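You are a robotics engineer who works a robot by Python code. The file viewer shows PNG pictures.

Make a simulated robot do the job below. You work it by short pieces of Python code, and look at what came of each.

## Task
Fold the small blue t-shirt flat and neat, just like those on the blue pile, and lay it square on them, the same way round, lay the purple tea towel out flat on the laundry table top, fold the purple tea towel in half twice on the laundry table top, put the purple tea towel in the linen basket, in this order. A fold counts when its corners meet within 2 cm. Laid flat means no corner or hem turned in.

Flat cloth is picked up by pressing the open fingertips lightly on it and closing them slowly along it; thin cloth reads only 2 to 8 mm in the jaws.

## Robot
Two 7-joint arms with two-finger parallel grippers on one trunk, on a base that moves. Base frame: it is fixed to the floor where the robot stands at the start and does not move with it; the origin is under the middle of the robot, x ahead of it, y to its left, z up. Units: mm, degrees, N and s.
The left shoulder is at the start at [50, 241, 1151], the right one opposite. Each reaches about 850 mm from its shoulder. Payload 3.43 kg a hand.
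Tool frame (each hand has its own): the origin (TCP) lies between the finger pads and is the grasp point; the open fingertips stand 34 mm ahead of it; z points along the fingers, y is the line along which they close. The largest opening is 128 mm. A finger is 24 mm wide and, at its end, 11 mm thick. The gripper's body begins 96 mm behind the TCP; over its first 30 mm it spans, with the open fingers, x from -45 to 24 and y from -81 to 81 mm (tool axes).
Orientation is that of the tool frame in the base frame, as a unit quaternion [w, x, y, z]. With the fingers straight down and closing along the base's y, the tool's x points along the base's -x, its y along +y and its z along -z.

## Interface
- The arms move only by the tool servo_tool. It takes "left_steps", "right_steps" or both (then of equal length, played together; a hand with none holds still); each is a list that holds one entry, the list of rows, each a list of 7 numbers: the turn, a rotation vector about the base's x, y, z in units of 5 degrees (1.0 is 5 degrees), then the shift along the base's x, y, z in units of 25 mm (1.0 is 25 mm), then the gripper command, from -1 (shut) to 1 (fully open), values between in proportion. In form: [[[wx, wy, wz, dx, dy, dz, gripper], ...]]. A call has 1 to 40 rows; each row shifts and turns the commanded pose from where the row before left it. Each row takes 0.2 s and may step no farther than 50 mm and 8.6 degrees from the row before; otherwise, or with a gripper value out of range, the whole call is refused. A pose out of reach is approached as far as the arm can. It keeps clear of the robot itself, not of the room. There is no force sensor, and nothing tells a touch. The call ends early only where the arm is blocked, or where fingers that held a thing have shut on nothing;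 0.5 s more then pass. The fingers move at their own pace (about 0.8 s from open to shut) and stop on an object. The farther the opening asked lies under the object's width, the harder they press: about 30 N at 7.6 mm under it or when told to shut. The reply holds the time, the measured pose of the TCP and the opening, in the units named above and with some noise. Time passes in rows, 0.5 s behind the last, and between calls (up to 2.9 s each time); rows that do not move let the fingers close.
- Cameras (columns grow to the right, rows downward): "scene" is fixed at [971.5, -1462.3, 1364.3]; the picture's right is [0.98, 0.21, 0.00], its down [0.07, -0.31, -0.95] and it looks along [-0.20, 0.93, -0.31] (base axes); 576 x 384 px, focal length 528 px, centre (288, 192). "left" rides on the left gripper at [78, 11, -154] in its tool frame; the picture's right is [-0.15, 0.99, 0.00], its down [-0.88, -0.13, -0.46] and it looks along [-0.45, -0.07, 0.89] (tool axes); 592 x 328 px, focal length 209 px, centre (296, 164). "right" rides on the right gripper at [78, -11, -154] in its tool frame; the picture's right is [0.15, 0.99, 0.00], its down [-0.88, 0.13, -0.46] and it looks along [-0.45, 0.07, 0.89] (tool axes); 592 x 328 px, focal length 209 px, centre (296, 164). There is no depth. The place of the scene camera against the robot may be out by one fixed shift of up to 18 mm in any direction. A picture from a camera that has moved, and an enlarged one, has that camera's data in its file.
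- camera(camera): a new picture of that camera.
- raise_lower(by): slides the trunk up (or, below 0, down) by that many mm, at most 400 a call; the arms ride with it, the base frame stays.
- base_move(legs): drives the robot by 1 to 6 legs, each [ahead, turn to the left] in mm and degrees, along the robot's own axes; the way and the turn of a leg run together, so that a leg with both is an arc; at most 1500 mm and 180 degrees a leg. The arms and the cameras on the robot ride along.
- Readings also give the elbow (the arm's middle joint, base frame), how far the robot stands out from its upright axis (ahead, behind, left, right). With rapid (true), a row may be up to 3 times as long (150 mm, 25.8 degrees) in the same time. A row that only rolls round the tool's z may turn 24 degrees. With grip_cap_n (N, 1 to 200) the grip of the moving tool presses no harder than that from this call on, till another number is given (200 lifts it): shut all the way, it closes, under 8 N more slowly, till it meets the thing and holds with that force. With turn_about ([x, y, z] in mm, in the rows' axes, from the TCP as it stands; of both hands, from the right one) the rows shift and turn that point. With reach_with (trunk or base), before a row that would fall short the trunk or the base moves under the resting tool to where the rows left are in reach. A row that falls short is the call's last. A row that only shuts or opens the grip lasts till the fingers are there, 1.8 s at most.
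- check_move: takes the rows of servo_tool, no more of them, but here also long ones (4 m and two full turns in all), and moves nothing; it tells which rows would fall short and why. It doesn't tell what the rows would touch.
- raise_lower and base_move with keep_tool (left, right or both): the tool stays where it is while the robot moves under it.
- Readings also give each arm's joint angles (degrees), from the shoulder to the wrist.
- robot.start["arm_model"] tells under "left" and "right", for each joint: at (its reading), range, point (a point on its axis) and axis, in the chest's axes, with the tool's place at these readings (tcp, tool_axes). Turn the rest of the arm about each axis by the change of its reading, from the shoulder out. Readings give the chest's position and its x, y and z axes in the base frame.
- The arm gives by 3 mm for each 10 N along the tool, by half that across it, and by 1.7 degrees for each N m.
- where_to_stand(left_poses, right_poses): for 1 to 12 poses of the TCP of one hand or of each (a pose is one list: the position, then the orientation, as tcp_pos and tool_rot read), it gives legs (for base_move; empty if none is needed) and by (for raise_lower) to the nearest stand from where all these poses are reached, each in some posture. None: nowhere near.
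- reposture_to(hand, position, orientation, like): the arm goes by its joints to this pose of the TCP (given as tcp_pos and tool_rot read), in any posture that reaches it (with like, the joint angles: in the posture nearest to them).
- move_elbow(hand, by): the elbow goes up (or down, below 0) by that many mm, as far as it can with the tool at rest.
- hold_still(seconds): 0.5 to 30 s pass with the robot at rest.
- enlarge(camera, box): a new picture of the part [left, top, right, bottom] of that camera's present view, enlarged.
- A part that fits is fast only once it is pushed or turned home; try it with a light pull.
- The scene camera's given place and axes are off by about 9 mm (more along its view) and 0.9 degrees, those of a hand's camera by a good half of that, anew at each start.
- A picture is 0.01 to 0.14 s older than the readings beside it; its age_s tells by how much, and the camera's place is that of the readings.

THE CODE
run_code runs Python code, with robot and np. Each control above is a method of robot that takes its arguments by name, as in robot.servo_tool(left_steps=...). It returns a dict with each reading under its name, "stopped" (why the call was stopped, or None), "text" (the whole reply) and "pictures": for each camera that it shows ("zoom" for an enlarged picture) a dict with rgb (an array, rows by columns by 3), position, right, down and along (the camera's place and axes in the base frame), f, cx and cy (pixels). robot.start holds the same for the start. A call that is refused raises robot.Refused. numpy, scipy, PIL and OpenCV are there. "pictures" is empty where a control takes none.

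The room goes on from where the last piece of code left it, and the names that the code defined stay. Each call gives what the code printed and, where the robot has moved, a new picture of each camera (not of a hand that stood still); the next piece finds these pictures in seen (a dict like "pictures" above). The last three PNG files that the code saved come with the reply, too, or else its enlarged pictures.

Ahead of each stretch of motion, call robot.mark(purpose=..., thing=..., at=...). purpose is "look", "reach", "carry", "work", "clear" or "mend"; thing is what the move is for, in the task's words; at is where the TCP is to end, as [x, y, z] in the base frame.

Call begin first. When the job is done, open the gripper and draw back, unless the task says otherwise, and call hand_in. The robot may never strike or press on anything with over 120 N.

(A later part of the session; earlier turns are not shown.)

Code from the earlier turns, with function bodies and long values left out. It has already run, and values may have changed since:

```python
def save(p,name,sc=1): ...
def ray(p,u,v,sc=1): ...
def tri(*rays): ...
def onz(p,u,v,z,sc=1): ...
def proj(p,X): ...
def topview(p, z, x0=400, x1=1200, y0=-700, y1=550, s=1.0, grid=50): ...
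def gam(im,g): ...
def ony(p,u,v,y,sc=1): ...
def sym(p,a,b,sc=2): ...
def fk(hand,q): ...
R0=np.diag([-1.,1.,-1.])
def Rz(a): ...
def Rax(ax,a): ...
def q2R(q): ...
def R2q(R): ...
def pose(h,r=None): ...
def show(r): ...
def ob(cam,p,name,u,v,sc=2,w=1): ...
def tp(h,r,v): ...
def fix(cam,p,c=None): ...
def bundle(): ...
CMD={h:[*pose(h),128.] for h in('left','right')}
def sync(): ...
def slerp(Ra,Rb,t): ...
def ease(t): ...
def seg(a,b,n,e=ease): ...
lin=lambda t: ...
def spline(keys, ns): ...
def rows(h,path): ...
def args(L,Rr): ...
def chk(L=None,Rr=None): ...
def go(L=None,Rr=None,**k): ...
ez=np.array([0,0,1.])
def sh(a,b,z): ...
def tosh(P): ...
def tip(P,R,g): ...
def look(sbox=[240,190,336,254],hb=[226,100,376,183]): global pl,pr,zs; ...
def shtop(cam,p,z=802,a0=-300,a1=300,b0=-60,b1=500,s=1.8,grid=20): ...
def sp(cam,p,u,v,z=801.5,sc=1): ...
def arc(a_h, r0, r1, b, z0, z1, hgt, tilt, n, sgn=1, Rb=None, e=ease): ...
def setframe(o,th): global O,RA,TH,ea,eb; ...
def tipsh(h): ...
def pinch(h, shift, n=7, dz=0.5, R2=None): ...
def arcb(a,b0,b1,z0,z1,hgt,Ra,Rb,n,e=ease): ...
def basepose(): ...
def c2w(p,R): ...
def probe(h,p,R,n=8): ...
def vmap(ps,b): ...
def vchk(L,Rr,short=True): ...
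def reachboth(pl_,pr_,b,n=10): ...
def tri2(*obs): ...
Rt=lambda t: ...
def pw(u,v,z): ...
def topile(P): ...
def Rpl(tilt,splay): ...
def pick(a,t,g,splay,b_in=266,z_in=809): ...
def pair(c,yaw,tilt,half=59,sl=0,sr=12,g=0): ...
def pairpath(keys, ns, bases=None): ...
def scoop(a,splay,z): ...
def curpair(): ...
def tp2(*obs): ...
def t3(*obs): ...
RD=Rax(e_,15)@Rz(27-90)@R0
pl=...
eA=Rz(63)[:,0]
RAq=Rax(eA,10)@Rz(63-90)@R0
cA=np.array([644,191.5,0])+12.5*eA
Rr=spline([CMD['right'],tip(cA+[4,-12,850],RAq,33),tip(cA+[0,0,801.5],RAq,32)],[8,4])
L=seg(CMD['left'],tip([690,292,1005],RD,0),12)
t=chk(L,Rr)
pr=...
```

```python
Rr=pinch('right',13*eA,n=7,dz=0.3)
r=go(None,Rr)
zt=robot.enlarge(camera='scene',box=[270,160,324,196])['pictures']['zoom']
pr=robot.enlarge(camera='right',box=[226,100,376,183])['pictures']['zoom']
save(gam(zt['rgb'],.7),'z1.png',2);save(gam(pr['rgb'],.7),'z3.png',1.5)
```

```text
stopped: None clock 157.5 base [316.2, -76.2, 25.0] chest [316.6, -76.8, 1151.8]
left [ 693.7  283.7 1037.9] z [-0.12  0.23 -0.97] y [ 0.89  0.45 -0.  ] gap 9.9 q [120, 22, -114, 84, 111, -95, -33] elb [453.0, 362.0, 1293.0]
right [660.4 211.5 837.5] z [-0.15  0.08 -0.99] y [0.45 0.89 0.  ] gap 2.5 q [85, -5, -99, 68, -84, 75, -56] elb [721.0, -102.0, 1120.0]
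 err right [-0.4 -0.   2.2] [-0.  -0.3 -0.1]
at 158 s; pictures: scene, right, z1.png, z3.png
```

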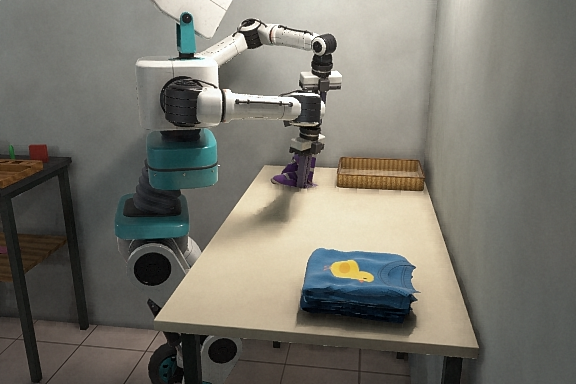

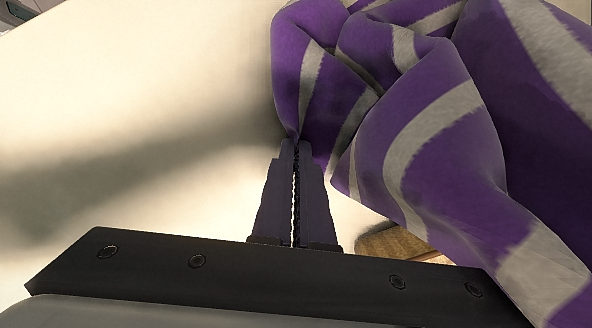

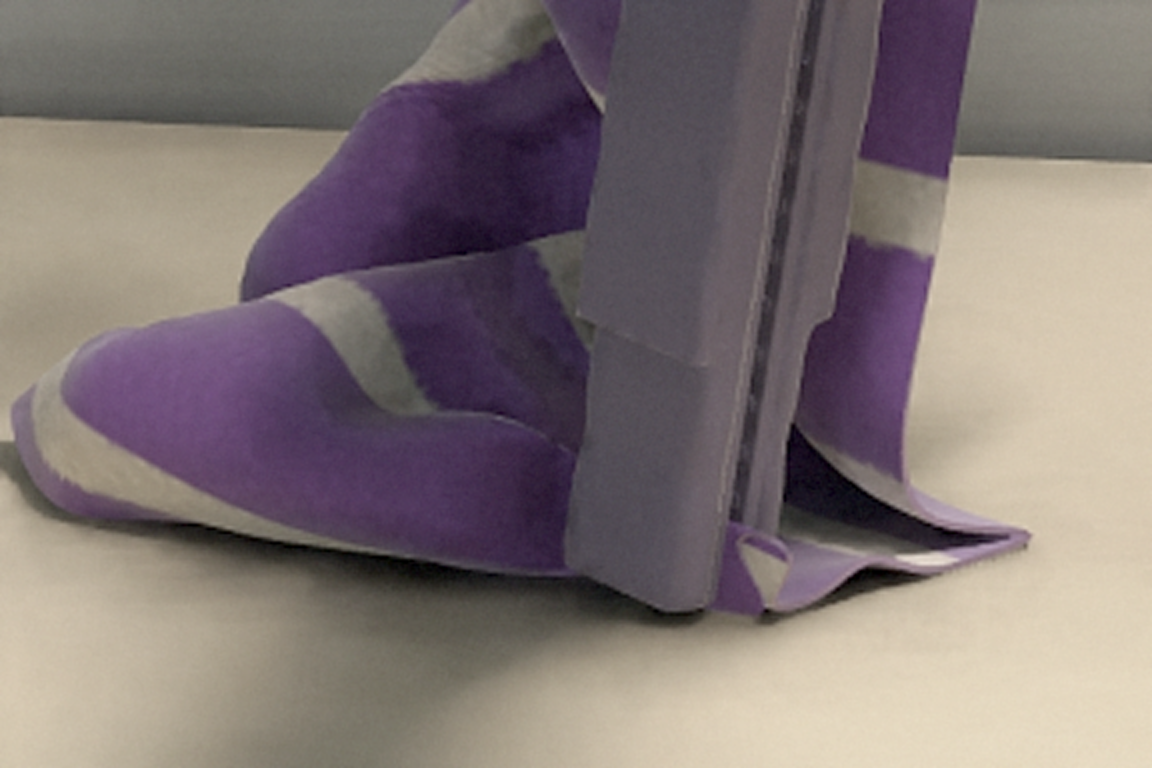

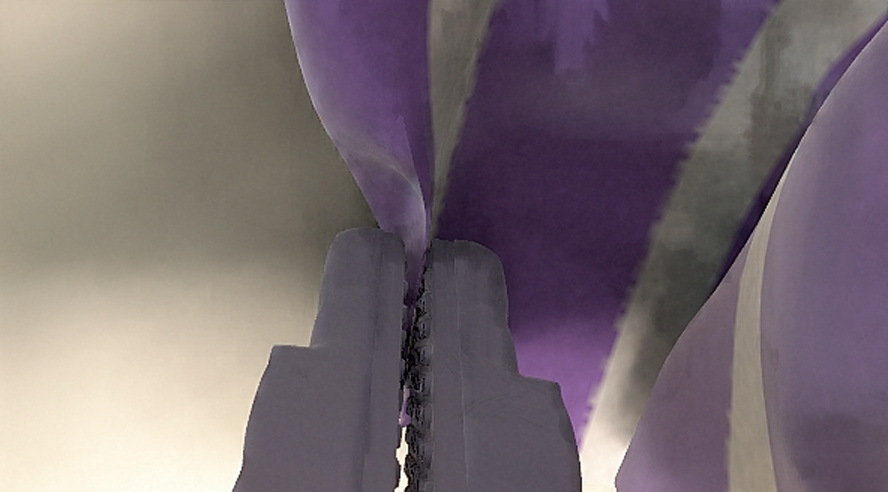

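```python
robot.mark(purpose='work',thing='purple tea towel (lift and spread it)',at=[850,-10,1180])
def duo(c,yaw,half,tilt,g=0,splay=0):
    # hands side by side, closing along the line between them; tilt>0: fingers point ahead
    f=Rz(yaw)[:,0];l=Rz(yaw)[:,1]
    return (tip(np.array(c)+half*l,Rax(l,-tilt)@Rax(f,-splay)@Rz(yaw)@R0,g),tip(np.array(c)-half*l,Rax(l,-tilt)@Rax(f,splay)@Rz(yaw)@R0,g))
o,h=basepose()
cT=o+Rz(h)@np.array([525,-65,1150.])
Le,Re=duo(cT,h,132,38)
Rm=tip([720,130,930],slerp(CMD['right'][1],Re[1],0.4),0);Lm=tip([715,270,1060],slerp(CMD['left'][1],Le[1],0.4),0)
L=spline([CMD['left'],Lm,Le],[7,10]);Rr=spline([CMD['right'],Rm,Re],[7,10])
print([round(np.linalg.norm((a[0]+34*a[1][:,2])-(b[0]+34*b[1][:,2]))) for a,b in zip(L,Rr)])
def elbow_ymax(p,R):
    o,h=basepose();S=o+Rz(h)@np.array([50,241,1151.]);W=p-236*R[:,2];d=np.linalg.norm(W-S);u=(W-S)/d
    return round((S[1]+W[1])/2+np.sqrt(max(0,308**2-d*d/4))*np.sqrt(1-u[1]**2))
print([elbow_ymax(p,R) for p,R,g in L])
t=chk(L,Rr)
```

```text
[214, 208, 203, 199, 195, 192, 191, 191, 193, 196, 201, 207, 215, 225, 236, 249, 264]
[391, 395, 399, 402, 404, 406, 408, 410, 410, 410, 409, 407, 404, 399, 393, 386, 377]
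left_steps 17 max step 13.4 max turn 6.0
right_steps 17 max step 35.0 max turn 4.2
every row is in reach
at 158 s; pictures: scene
```

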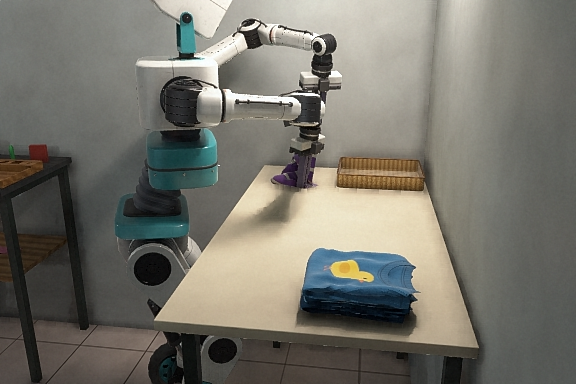

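```python
r=go(L,Rr)
if r['stopped'] is None:
    r=robot.base_move(legs=[[0,-20]]);show(r);sync()
zt=robot.enlarge(camera='scene',box=[225,70,465,230])['pictures']['zoom'];save(gam(zt['rgb'],.8),'z1.png',2)
pl=robot.camera(camera='left')['pictures']['left'];pr=robot.camera(camera='right')['pictures']['right']
save(pl,'z2.png',1.8);save(pr,'z3.png',1.8)
```

```text
stopped: None clock 161.5 base [316.2, -76.2, 25.0] chest [316.9, -76.4, 1150.6]
left [ 744.9  197.  1177.3] z [ 0.56  0.26 -0.79] y [-0.42  0.91 -0.  ] gap 8.8 q [144, 22, -114, 103, 102, -70, 76] elb [381.0, 326.0, 1386.0]
right [ 856.4  -42.  1176.2] z [ 0.56  0.26 -0.79] y [-0.42  0.91 -0.  ] gap 2.5 q [123, 48, -89, 112, -94, 89, -116] elb [724.0, -391.1, 1274.0]
 err left [-0.2  0.   0.5] [-0.1 -0.2 -0. ]
 err right [-0.3  0.3 -0.6] [-0.  -0.  -0.1]
stopped: None clock 163.3 base [319.7, -78.4, 5.1] chest [317.0, -76.8, 1150.1]
left [ 812.5   35.4 1176.8] z [ 0.61  0.05 -0.79] y [-0.09  1.   -0.  ] gap 9.2 q [144, 22, -114, 102, 102, -70, 76] elb [514.0, 280.0, 1385.0]
right [ 836.6 -227.3 1176.2] z [ 0.61  0.05 -0.79] y [-0.09  1.   -0.  ] gap 2.5 q [124, 48, -90, 111, -93, 89, -116] elb [592.0, -510.0, 1277.0]
at 164 s; pictures: scene, right, left, z1.png, z2.png, z3.png
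```

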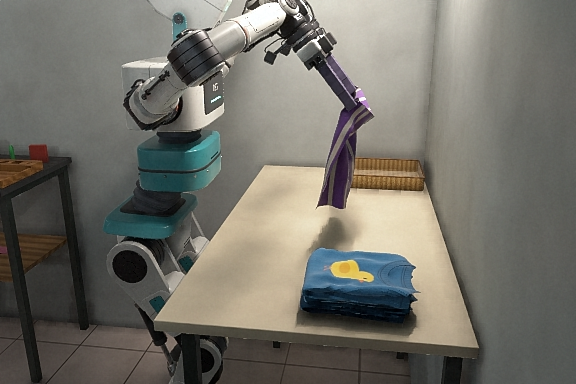

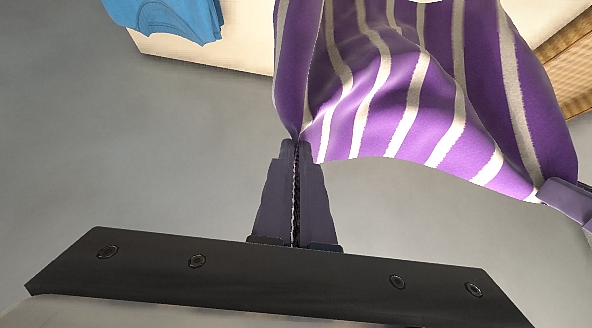

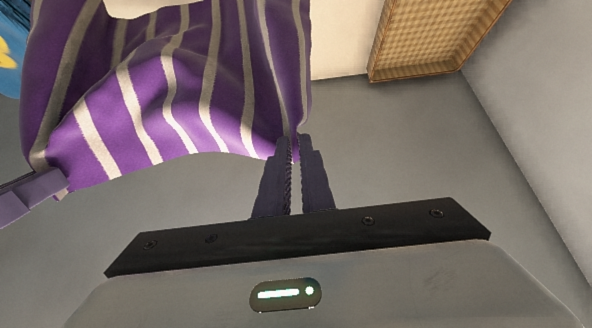

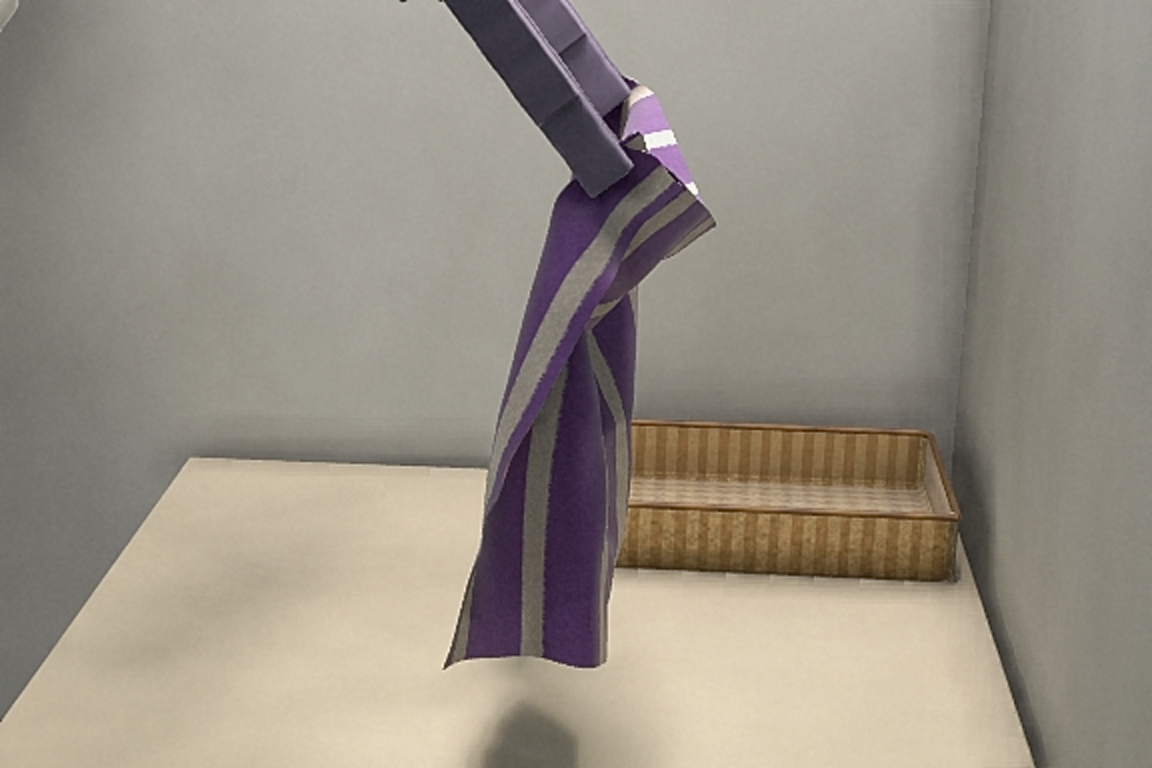

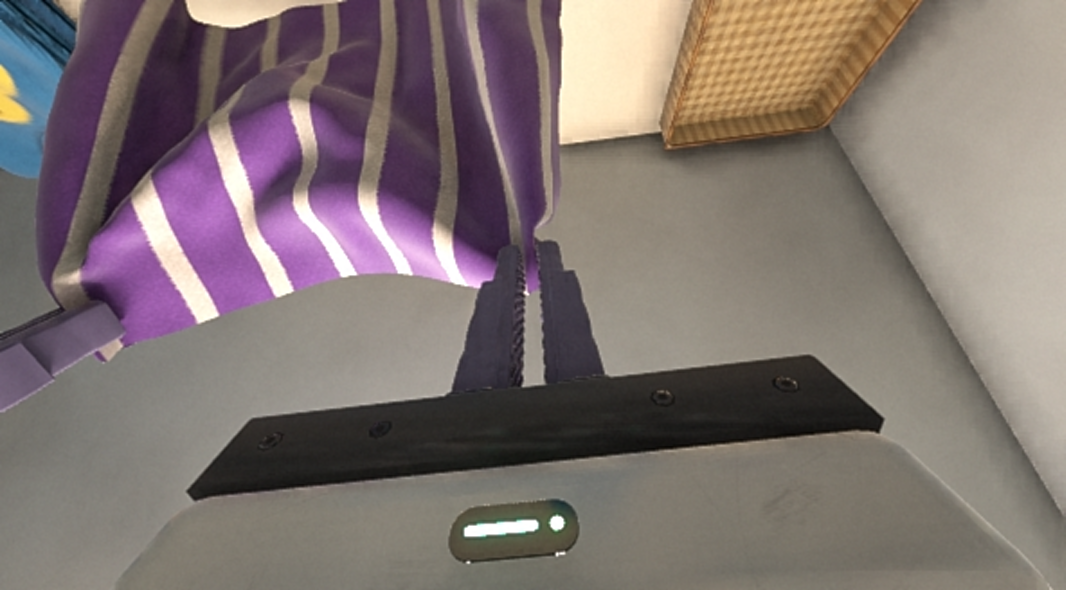

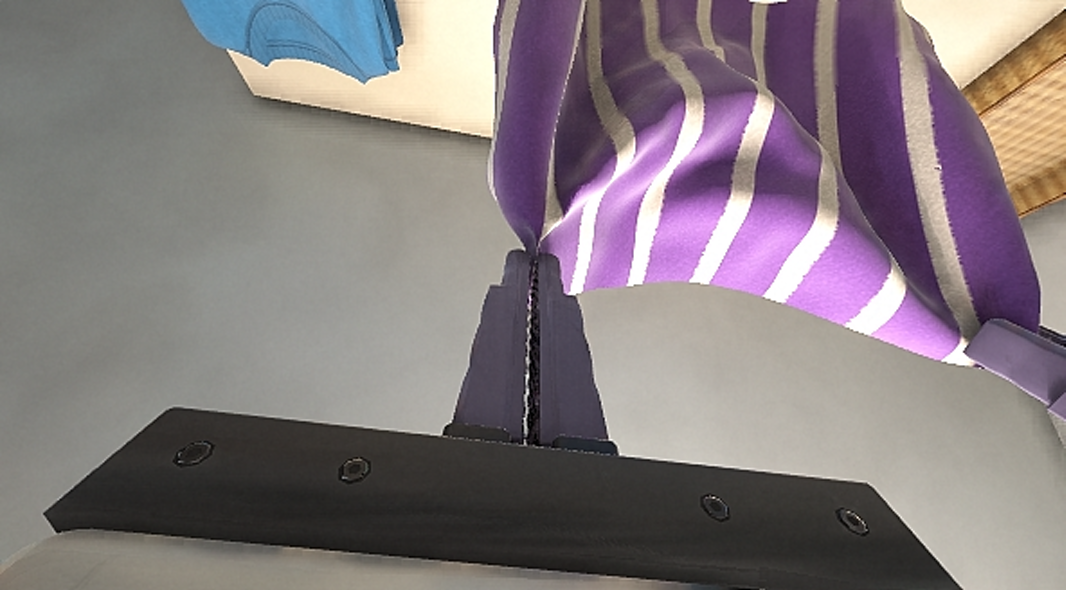

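```python
print(ony(fix('scene',zt),445,667,-280,2),ony(fix('scene',zt),605,665,-200,2))
TT=3.7;tu=Rz(TT)[:,0];tv=Rz(TT)[:,1];TO=np.array([495.3,-75,0.])   # on the table's front edge
def tw(u,v,z): return TO+u*tu+v*tv+z*ez
def totw(P): d=np.array(P)-TO;return np.array([d@tu,d@tv,d[2]]).round(1)
def duopath(keys,ns,bases=None):
    from scipy.interpolate import PchipInterpolator as PI
    T=np.r_[0,np.cumsum(ns)];tt=np.arange(1,T[-1]+1);K=PI(T,np.array(keys,float))(tt)
    Bs=PI(T,np.array(bases,float))(tt) if bases is not None else None
    L=[];Rr=[]
    for i,k in enumerate(K):
        l,r_=duo(k[:3],*k[3:])
        if Bs is not None: l=vmap([l],Bs[i])[0];r_=vmap([r_],Bs[i])[0]
        L.append(l);Rr.append(r_)
    return L,Rr
c,yw,hf=curpair();print(c,yw,hf,totw(c))
o,h=basepose()
for back in (100,130):
  for u0,tl in((20,5),(35,15)):
    b=(o[0]-back*np.cos(np.radians(h)),o[1]-back*np.sin(np.radians(h)),h)
    c2=c-back*Rz(h)[:,0]
    keys=[[*c2,yw-90,hf,38,0,0],[*tw(u0+10,0,1130),TT,143,tl+5,0,0],[*tw(u0,0,1065),TT,144,tl,0,0],[*tw(170,0,1010),TT,144,20,0,0],[*tw(290,0,900),TT,144,20,0,0],[*tw(345,0,835),TT,144,12,0,0]]
    L,Rr=duopath(keys,[8,4,6,6,4],[b]*6)
    print(back,u0,vchk(L,Rr))
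```

```text
[ 787.4 -280.   912.3] [ 860. -200.  890.]
[ 845.38044819  -94.11230956 1149.6911358 ] 95.24146816236357 131.89087186560866 [ 348.1  -41.7 1149.7]
100 20 every row is in reach
100 35 every row is in reach
130 20 every row is in reach
130 35 every row is in reach
at 167 s; pictures: scene
```

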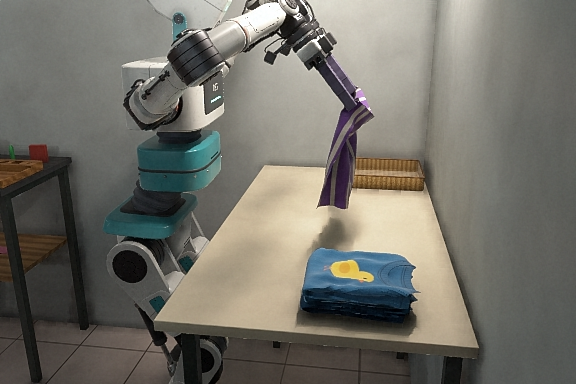

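```python
robot.mark(purpose='work',thing='purple tea towel (lay it out flat)',at=tw(335,-144,868).round().tolist())
r=robot.base_move(legs=[[-110,0]]);show(r);sync()
c,yw,hf=curpair()
keys=[[*c,yw-90,hf,38,0,0],[*tw(40,0,1130),TT,141,18,0,0],[*tw(-5,0,1085),TT,142,10,0,0]]
L,Rr=duopath(keys,[8,4])
t=chk(L,Rr);print([elbow_ymax(p,R) for p,R,g in L])
if 'every row' in t:
    r=go(L,Rr)
    zt=robot.enlarge(camera='scene',box=[130,100,370,260])['pictures']['zoom'];save(gam(zt['rgb'],.8),'z1.png',2)
    pl=robot.camera(camera='left')['pictures']['left'];pr=robot.camera(camera='right')['pictures']['right']
    save(pl,'z2.png',1.8);save(pr,'z3.png',1.8)
```

```text
stopped: None clock 169.0 base [205.8, -87.1, 5.2] chest [207.8, -86.4, 1150.2]
left [ 703.4   25.2 1177.1] z [ 0.61  0.05 -0.79] y [-0.09  1.   -0.  ] gap 9.2 q [144, 22, -114, 102, 102, -70, 76] elb [406.0, 270.0, 1385.0]
right [ 727.1 -237.6 1176.4] z [ 0.61  0.05 -0.79] y [-0.09  1.   -0.  ] gap 2.5 q [124, 48, -90, 111, -93, 89, -116] elb [482.0, -520.0, 1276.0]
left_steps 12 max step 32.7 max turn 2.8
right_steps 12 max step 33.0 max turn 2.8
every row is in reach
[312, 323, 333, 341, 348, 354, 357, 360, 362, 364, 366, 366]
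stopped: None clock 172.6 base [205.3, -87.1, 5.2] chest [207.7, -86.5, 1149.2]
left [ 475.1   65.9 1118.2] z [ 0.17  0.01 -0.99] y [-0.07  1.    0.  ] gap 9.2 q [148, 40, -102, 129, 131, -84, 82] elb [357.0, 353.0, 1359.0]
right [ 494.7 -217.7 1118.1] z [ 0.18  0.01 -0.98] y [-0.06  1.   -0.  ] gap 2.5 q [130, 46, -82, 132, -54, 97, -89] elb [470.0, -515.0, 1300.0]
 err left [-0.2 -0.1 -0.3] [0.1 0.4 0.2]
 err right [ 1.1 -0.3 -0.4] [-0.2 -0.1 -0. ]
at 174 s; pictures: scene, right, left, z1.png, z2.png, z3.png
```

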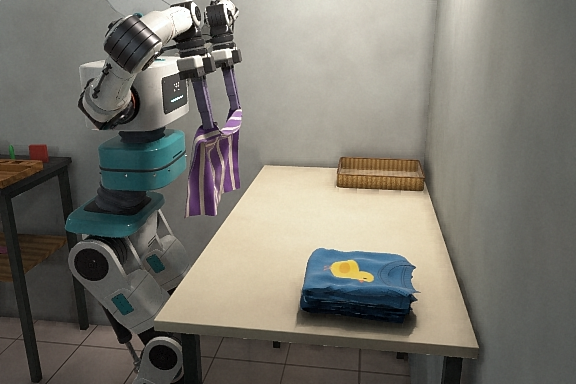

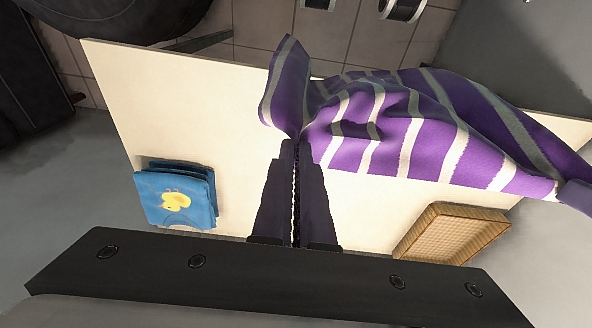

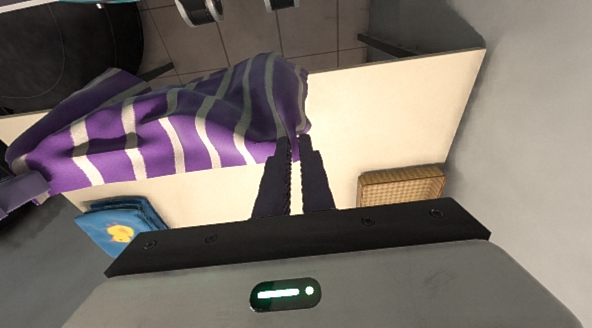

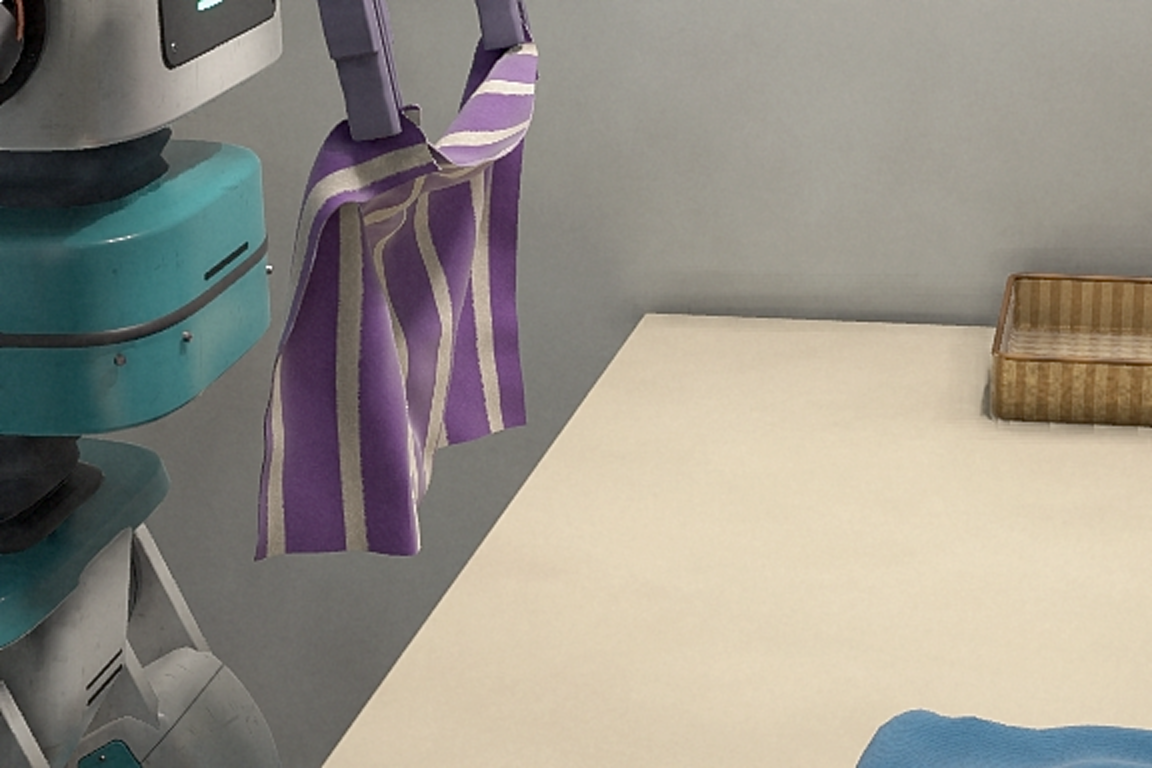

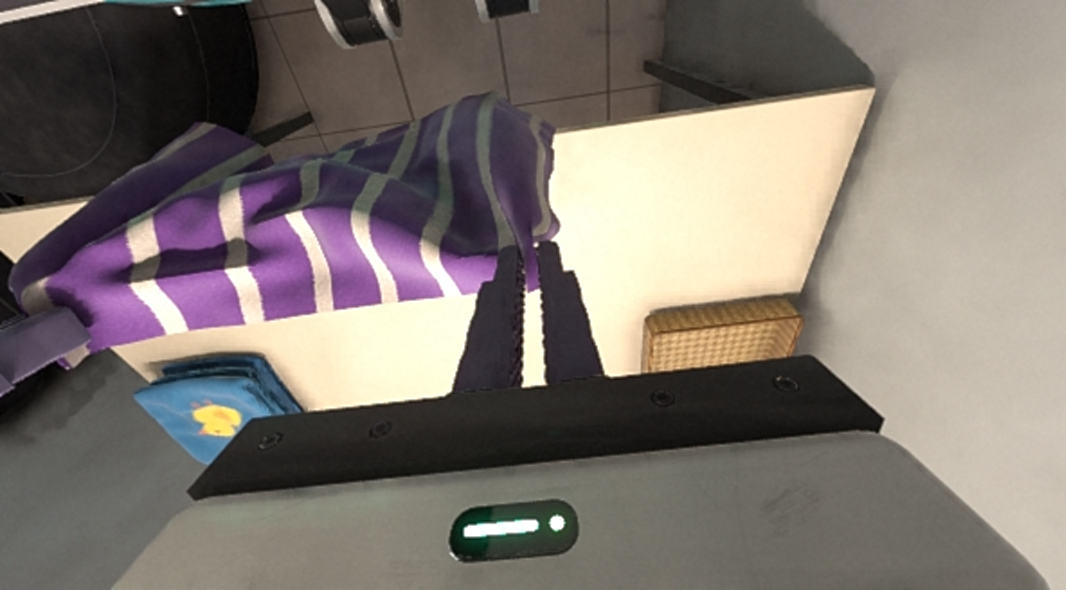

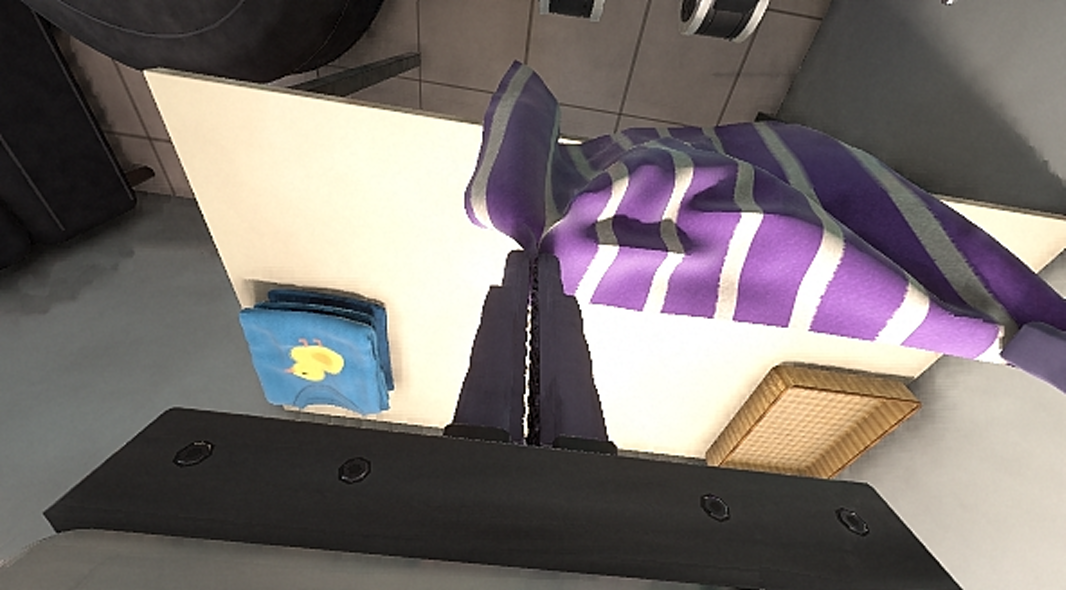

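```python
r=robot.camera(camera='scene'); ps=r['pictures']['scene']; save(ps,'s0.png',2)
r=robot.camera(camera='left'); pl=r['pictures']['left']; save(pl,'l0.png',2)
r=robot.camera(camera='right'); pr=r['pictures']['right']; save(pr,'r0.png',2)
print(r['text'])
print(keys, CMD)
```

```text
taken
[[np.float64(736.0804481903731), np.float64(-104.36230955901435), np.float64(1149.941135796873), np.float64(5.152984556743817), np.float64(131.9226726522056), 38, 0, 0], [np.float64(535.2166247308871), np.float64(-72.41870766988168), np.float64(1130.0), 3.7, 141, 18, 0, 0], [np.float64(490.3104219086391), np.float64(-75.3226615412648), np.float64(1085.0), 3.7, 142, 10, 0, 0]] {'left': [array([ 475.25510237,   66.00035505, 1118.4834636 ]), array([[-9.82755038e-01, -6.45323083e-02,  1.73286229e-01],
       [-6.35519175e-02,  9.97915618e-01,  1.12059177e-02],
       [-1.73648178e-01, -1.19275887e-18, -9.84807753e-01]]), np.float64(0.0)], 'right': [array([ 493.58227791, -217.40768054, 1118.4834636 ]), array([[-9.82755038e-01, -6.45323083e-02,  1.73286229e-01],
       [-6.35519175e-02,  9.97915618e-01,  1.12059177e-02],
       [-1.73648178e-01, -1.19275887e-18, -9.84807753e-01]]), np.float64(0.0)]}
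at 174 s; pictures: s0.png, l0.png, r0.png
```

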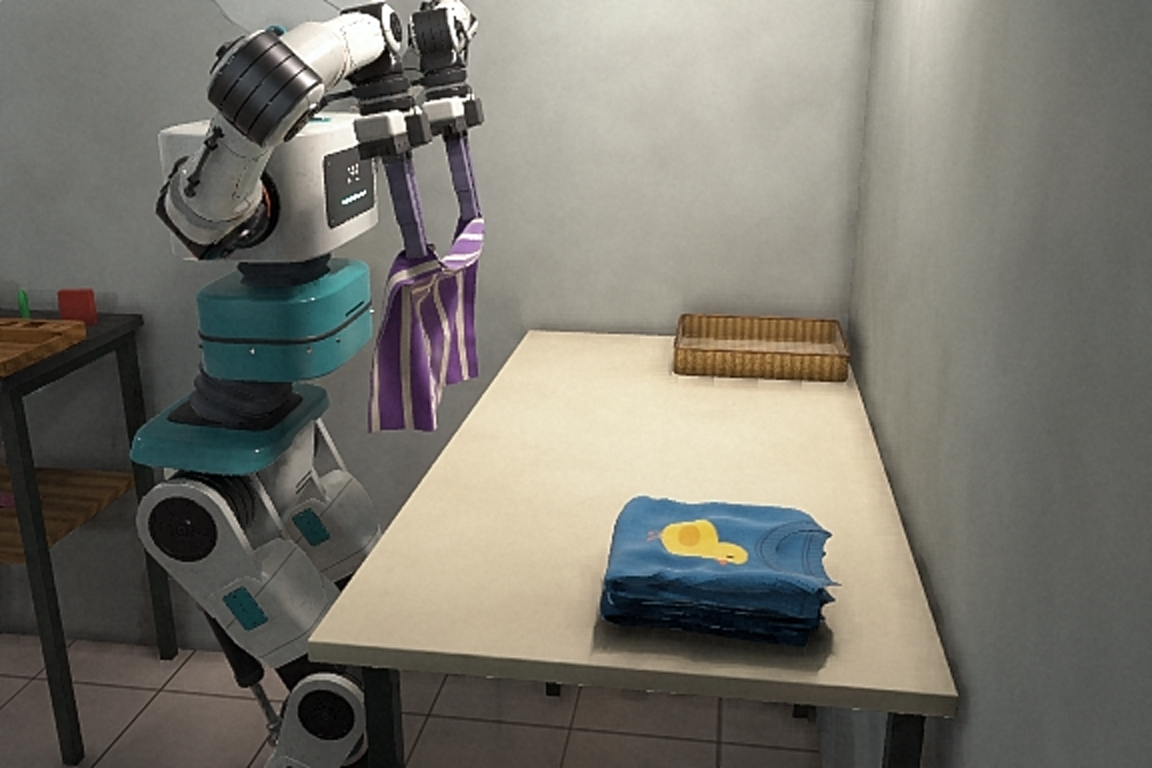

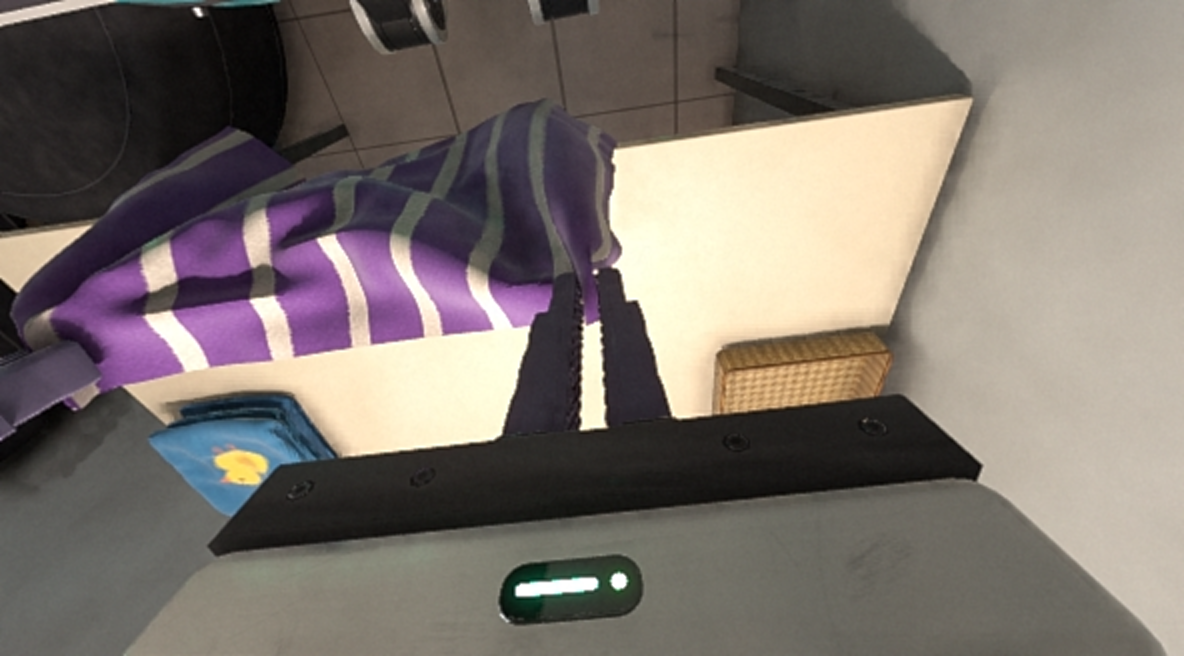

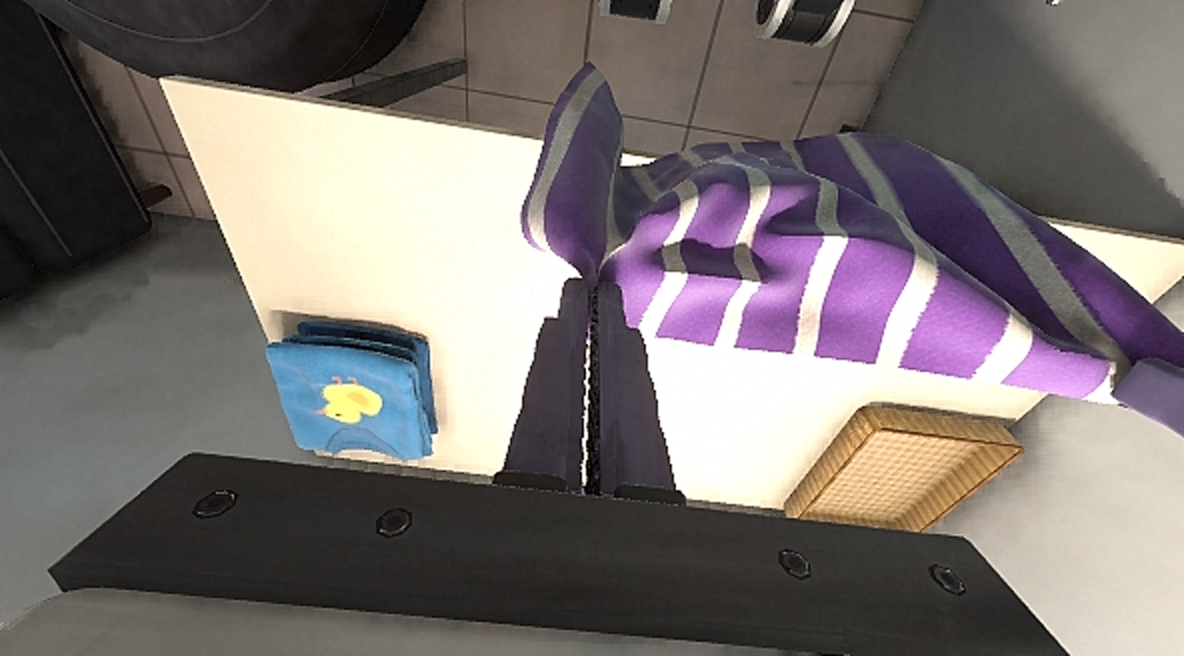

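```python
k0=keys[-1]
keys=[k0,[*tw(5,0,1030),TT,143,10,0,0],[*tw(90,0,1010),TT,143,16,0,0],[*tw(190,0,985),TT,143,20,0,0]]
L,Rr=duopath(keys,[5,5,7])
t=chk(L,Rr)
print([elbow_ymax(p,R) for p,R,g in L[::3]])
if 'every row' in t:
    robot.mark(purpose='work',thing='purple tea towel',at=[float(v) for v in L[-1][0].round()])
    r=go(L,Rr)
    zs=robot.enlarge(camera='scene',box=[170,110,350,230])['pictures']['zoom'];save(zs,'z3.png',2)
    pl=robot.camera(camera='left')['pictures']['left']; save(pl,'l0.png',2)
    pr=robot.camera(camera='right')['pictures']['right']; save(pr,'r0.png',2)
```

```text
left_steps 17 max step 20.6 max turn 1.6
right_steps 17 max step 20.6 max turn 1.6
every row is in reach
[368, 371, 371, 369, 365, 359]
stopped: None clock 178.1 base [205.3, -87.1, 5.2] chest [207.6, -86.4, 1150.9]
left [ 663.5   79.3 1016. ] z [ 0.34  0.02 -0.94] y [-0.07  1.   -0.  ] gap 9.2 q [129, 32, -119, 114, 98, -66, 75] elb [438.0, 327.0, 1316.0]
right [ 683.  -206.8 1016.7] z [ 0.34  0.02 -0.94] y [-0.07  1.    0.  ] gap 2.5 q [112, 43, -99, 117, -92, 83, -105] elb [518.0, -500.0, 1239.0]
 err left [-0.6  0.1 -0.9] [-0.2 -0.2  0.2]
 err right [ 0.5 -0.6 -0.2] [0.  0.2 0.1]
at 179 s; pictures: scene, right, left, z3.png, l0.png, r0.png
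```

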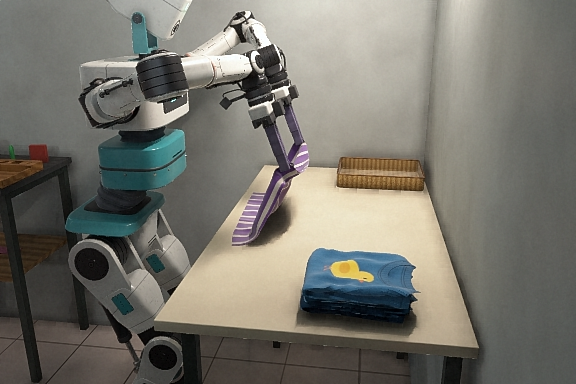

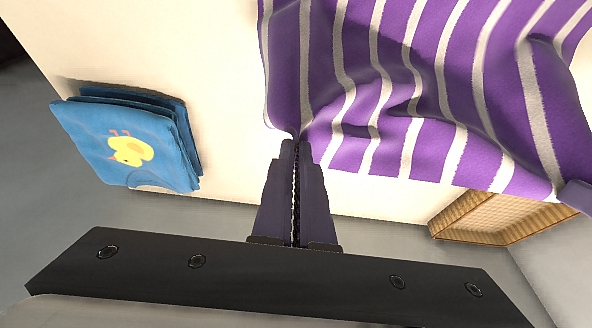

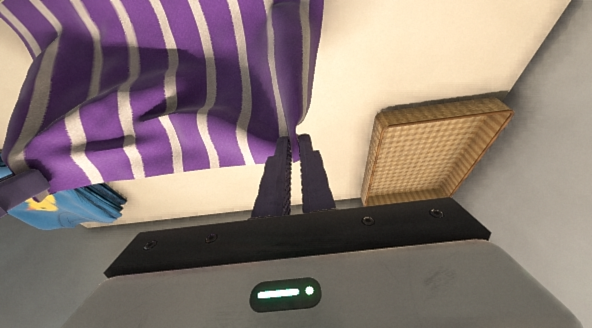

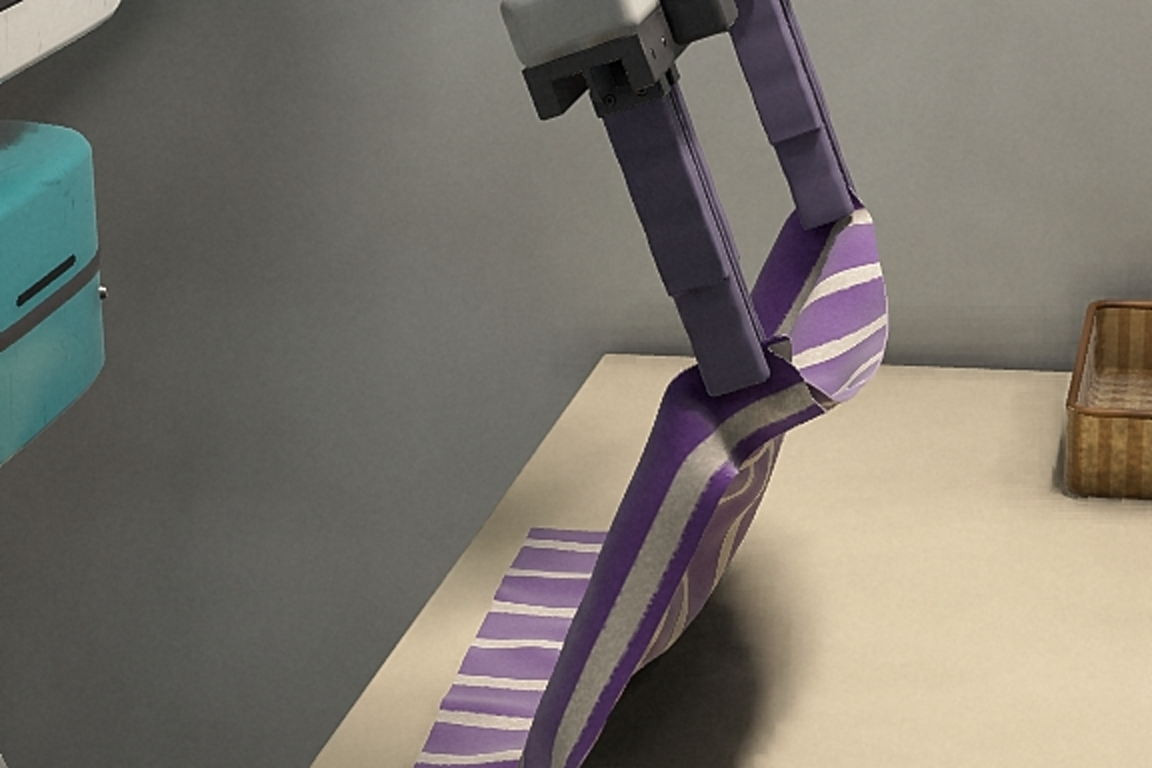

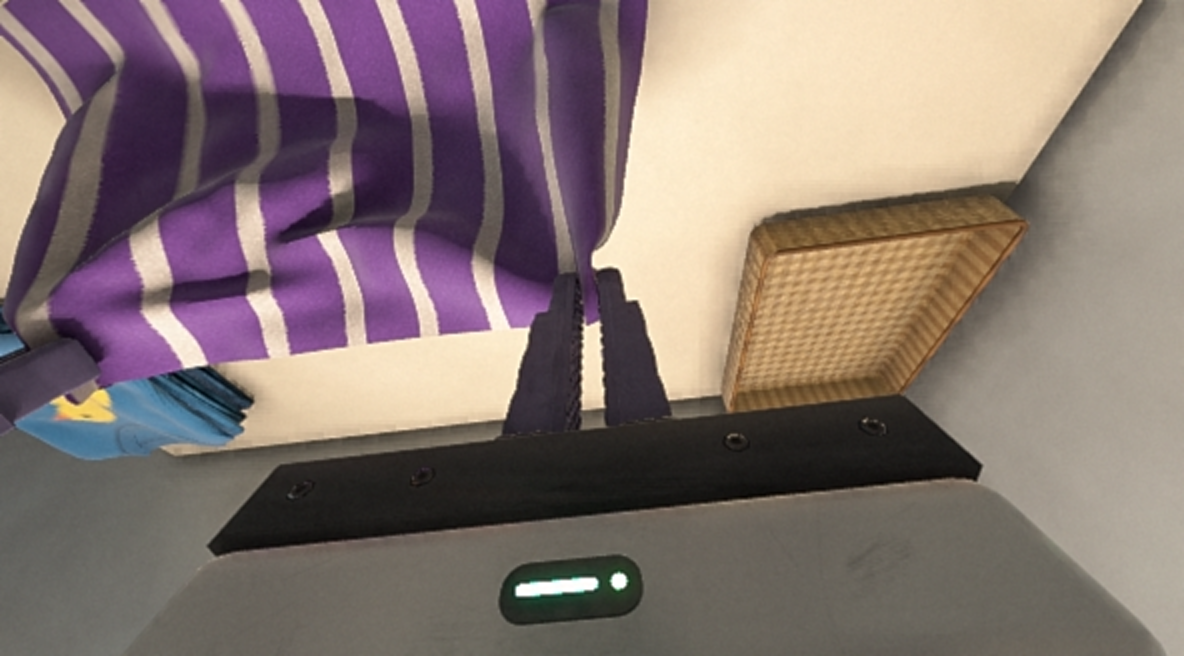

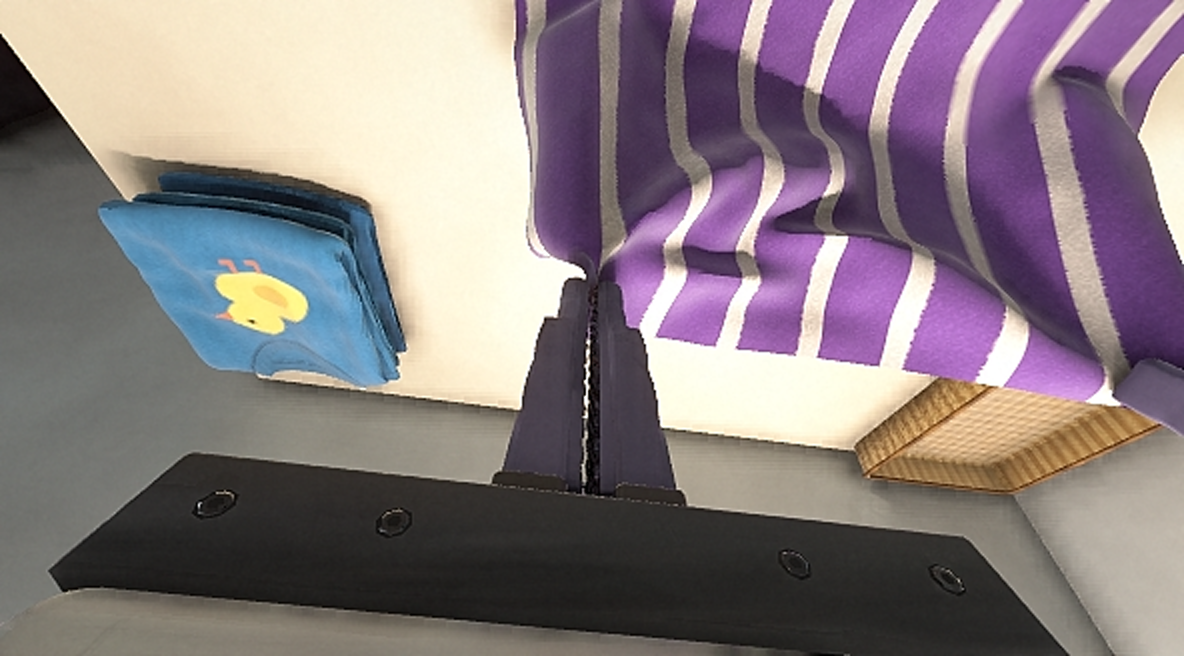

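```python
zs=robot.enlarge(camera='scene',box=[205,135,345,255])['pictures']['zoom'];save(zs,'z3.png',2)
print(zs['rgb'].shape)
```

```text
(384, 576, 3)
at 179 s; pictures: z3.png
```

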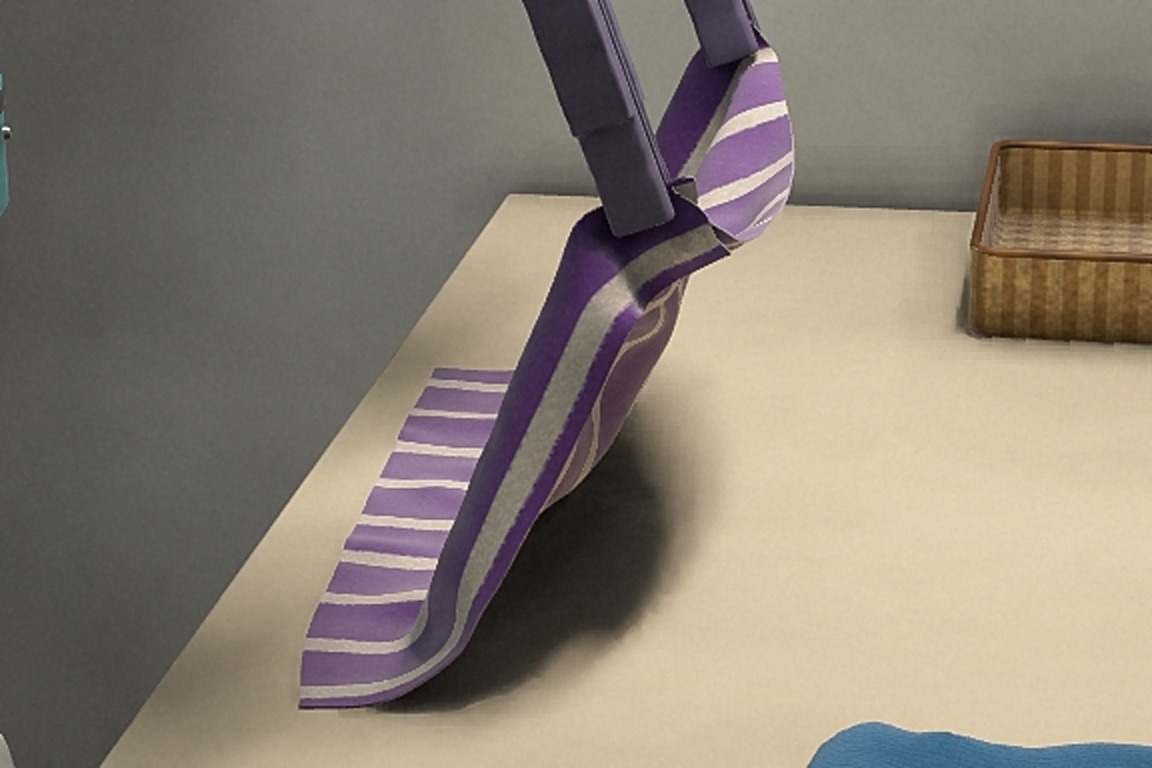

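```python
for uv in[(299,708),(436,369),(345,548)]:
    P=onz(fix('scene',zs),*uv,799,2);print(P,totw(P))
k0=keys[-1]
keys=[k0,[*tw(280,0,915),TT,143,20,0,0],[*tw(335,0,862),TT,144,14,0,0]]
L,Rr=duopath(keys,[6,5])
t=chk(L,Rr)
print([elbow_ymax(p,R) for p,R,g in L[::3]])
if 'every row' in t:
    r=go(L,Rr)
    zs=robot.enlarge(camera='scene',box=[215,155,365,265])['pictures']['zoom'];save(zs,'z3.png',2)
    pl=robot.camera(camera='left')['pictures']['left']; save(pl,'l0.png',2)
    pr=robot.camera(camera='right')['pictures']['right']; save(pr,'r0.png',2)
```

```text
[ 570.4 -286.6  799. ] [  61.3 -216.   799. ]
[509.3 131.4 799. ] [ 27.3 205.1 799. ]
[ 537.4 -118.   799. ] [ 39.2 -45.6 799. ]
left_steps 11 max step 20.8 max turn 1.7
right_steps 11 max step 20.8 max turn 1.7
every row is in reach
[353, 339, 322, 294]
stopped: None clock 181.9 base [205.3, -87.1, 5.2] chest [207.7, -86.4, 1150.3]
left [813.6  90.  894.9] z [ 0.24  0.02 -0.97] y [-0.06  1.    0.  ] gap 9.2 q [103, 17, -119, 68, 101, -62, 48] elb [525.0, 257.0, 1209.0]
right [ 831.2 -197.7  894.6] z [ 0.24  0.02 -0.97] y [-0.06  1.    0.  ] gap 2.5 q [94, 27, -102, 74, -94, 72, -130] elb [573.0, -421.0, 1168.0]
 err left [ 1.5  0.2 -0.1] [ 0.   0.2 -0. ]
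 err right [ 0.5 -0.1 -0.4] [ 0.3 -0.  -0.1]
at 182 s; pictures: scene, right, left, z3.png, l0.png, r0.png
```

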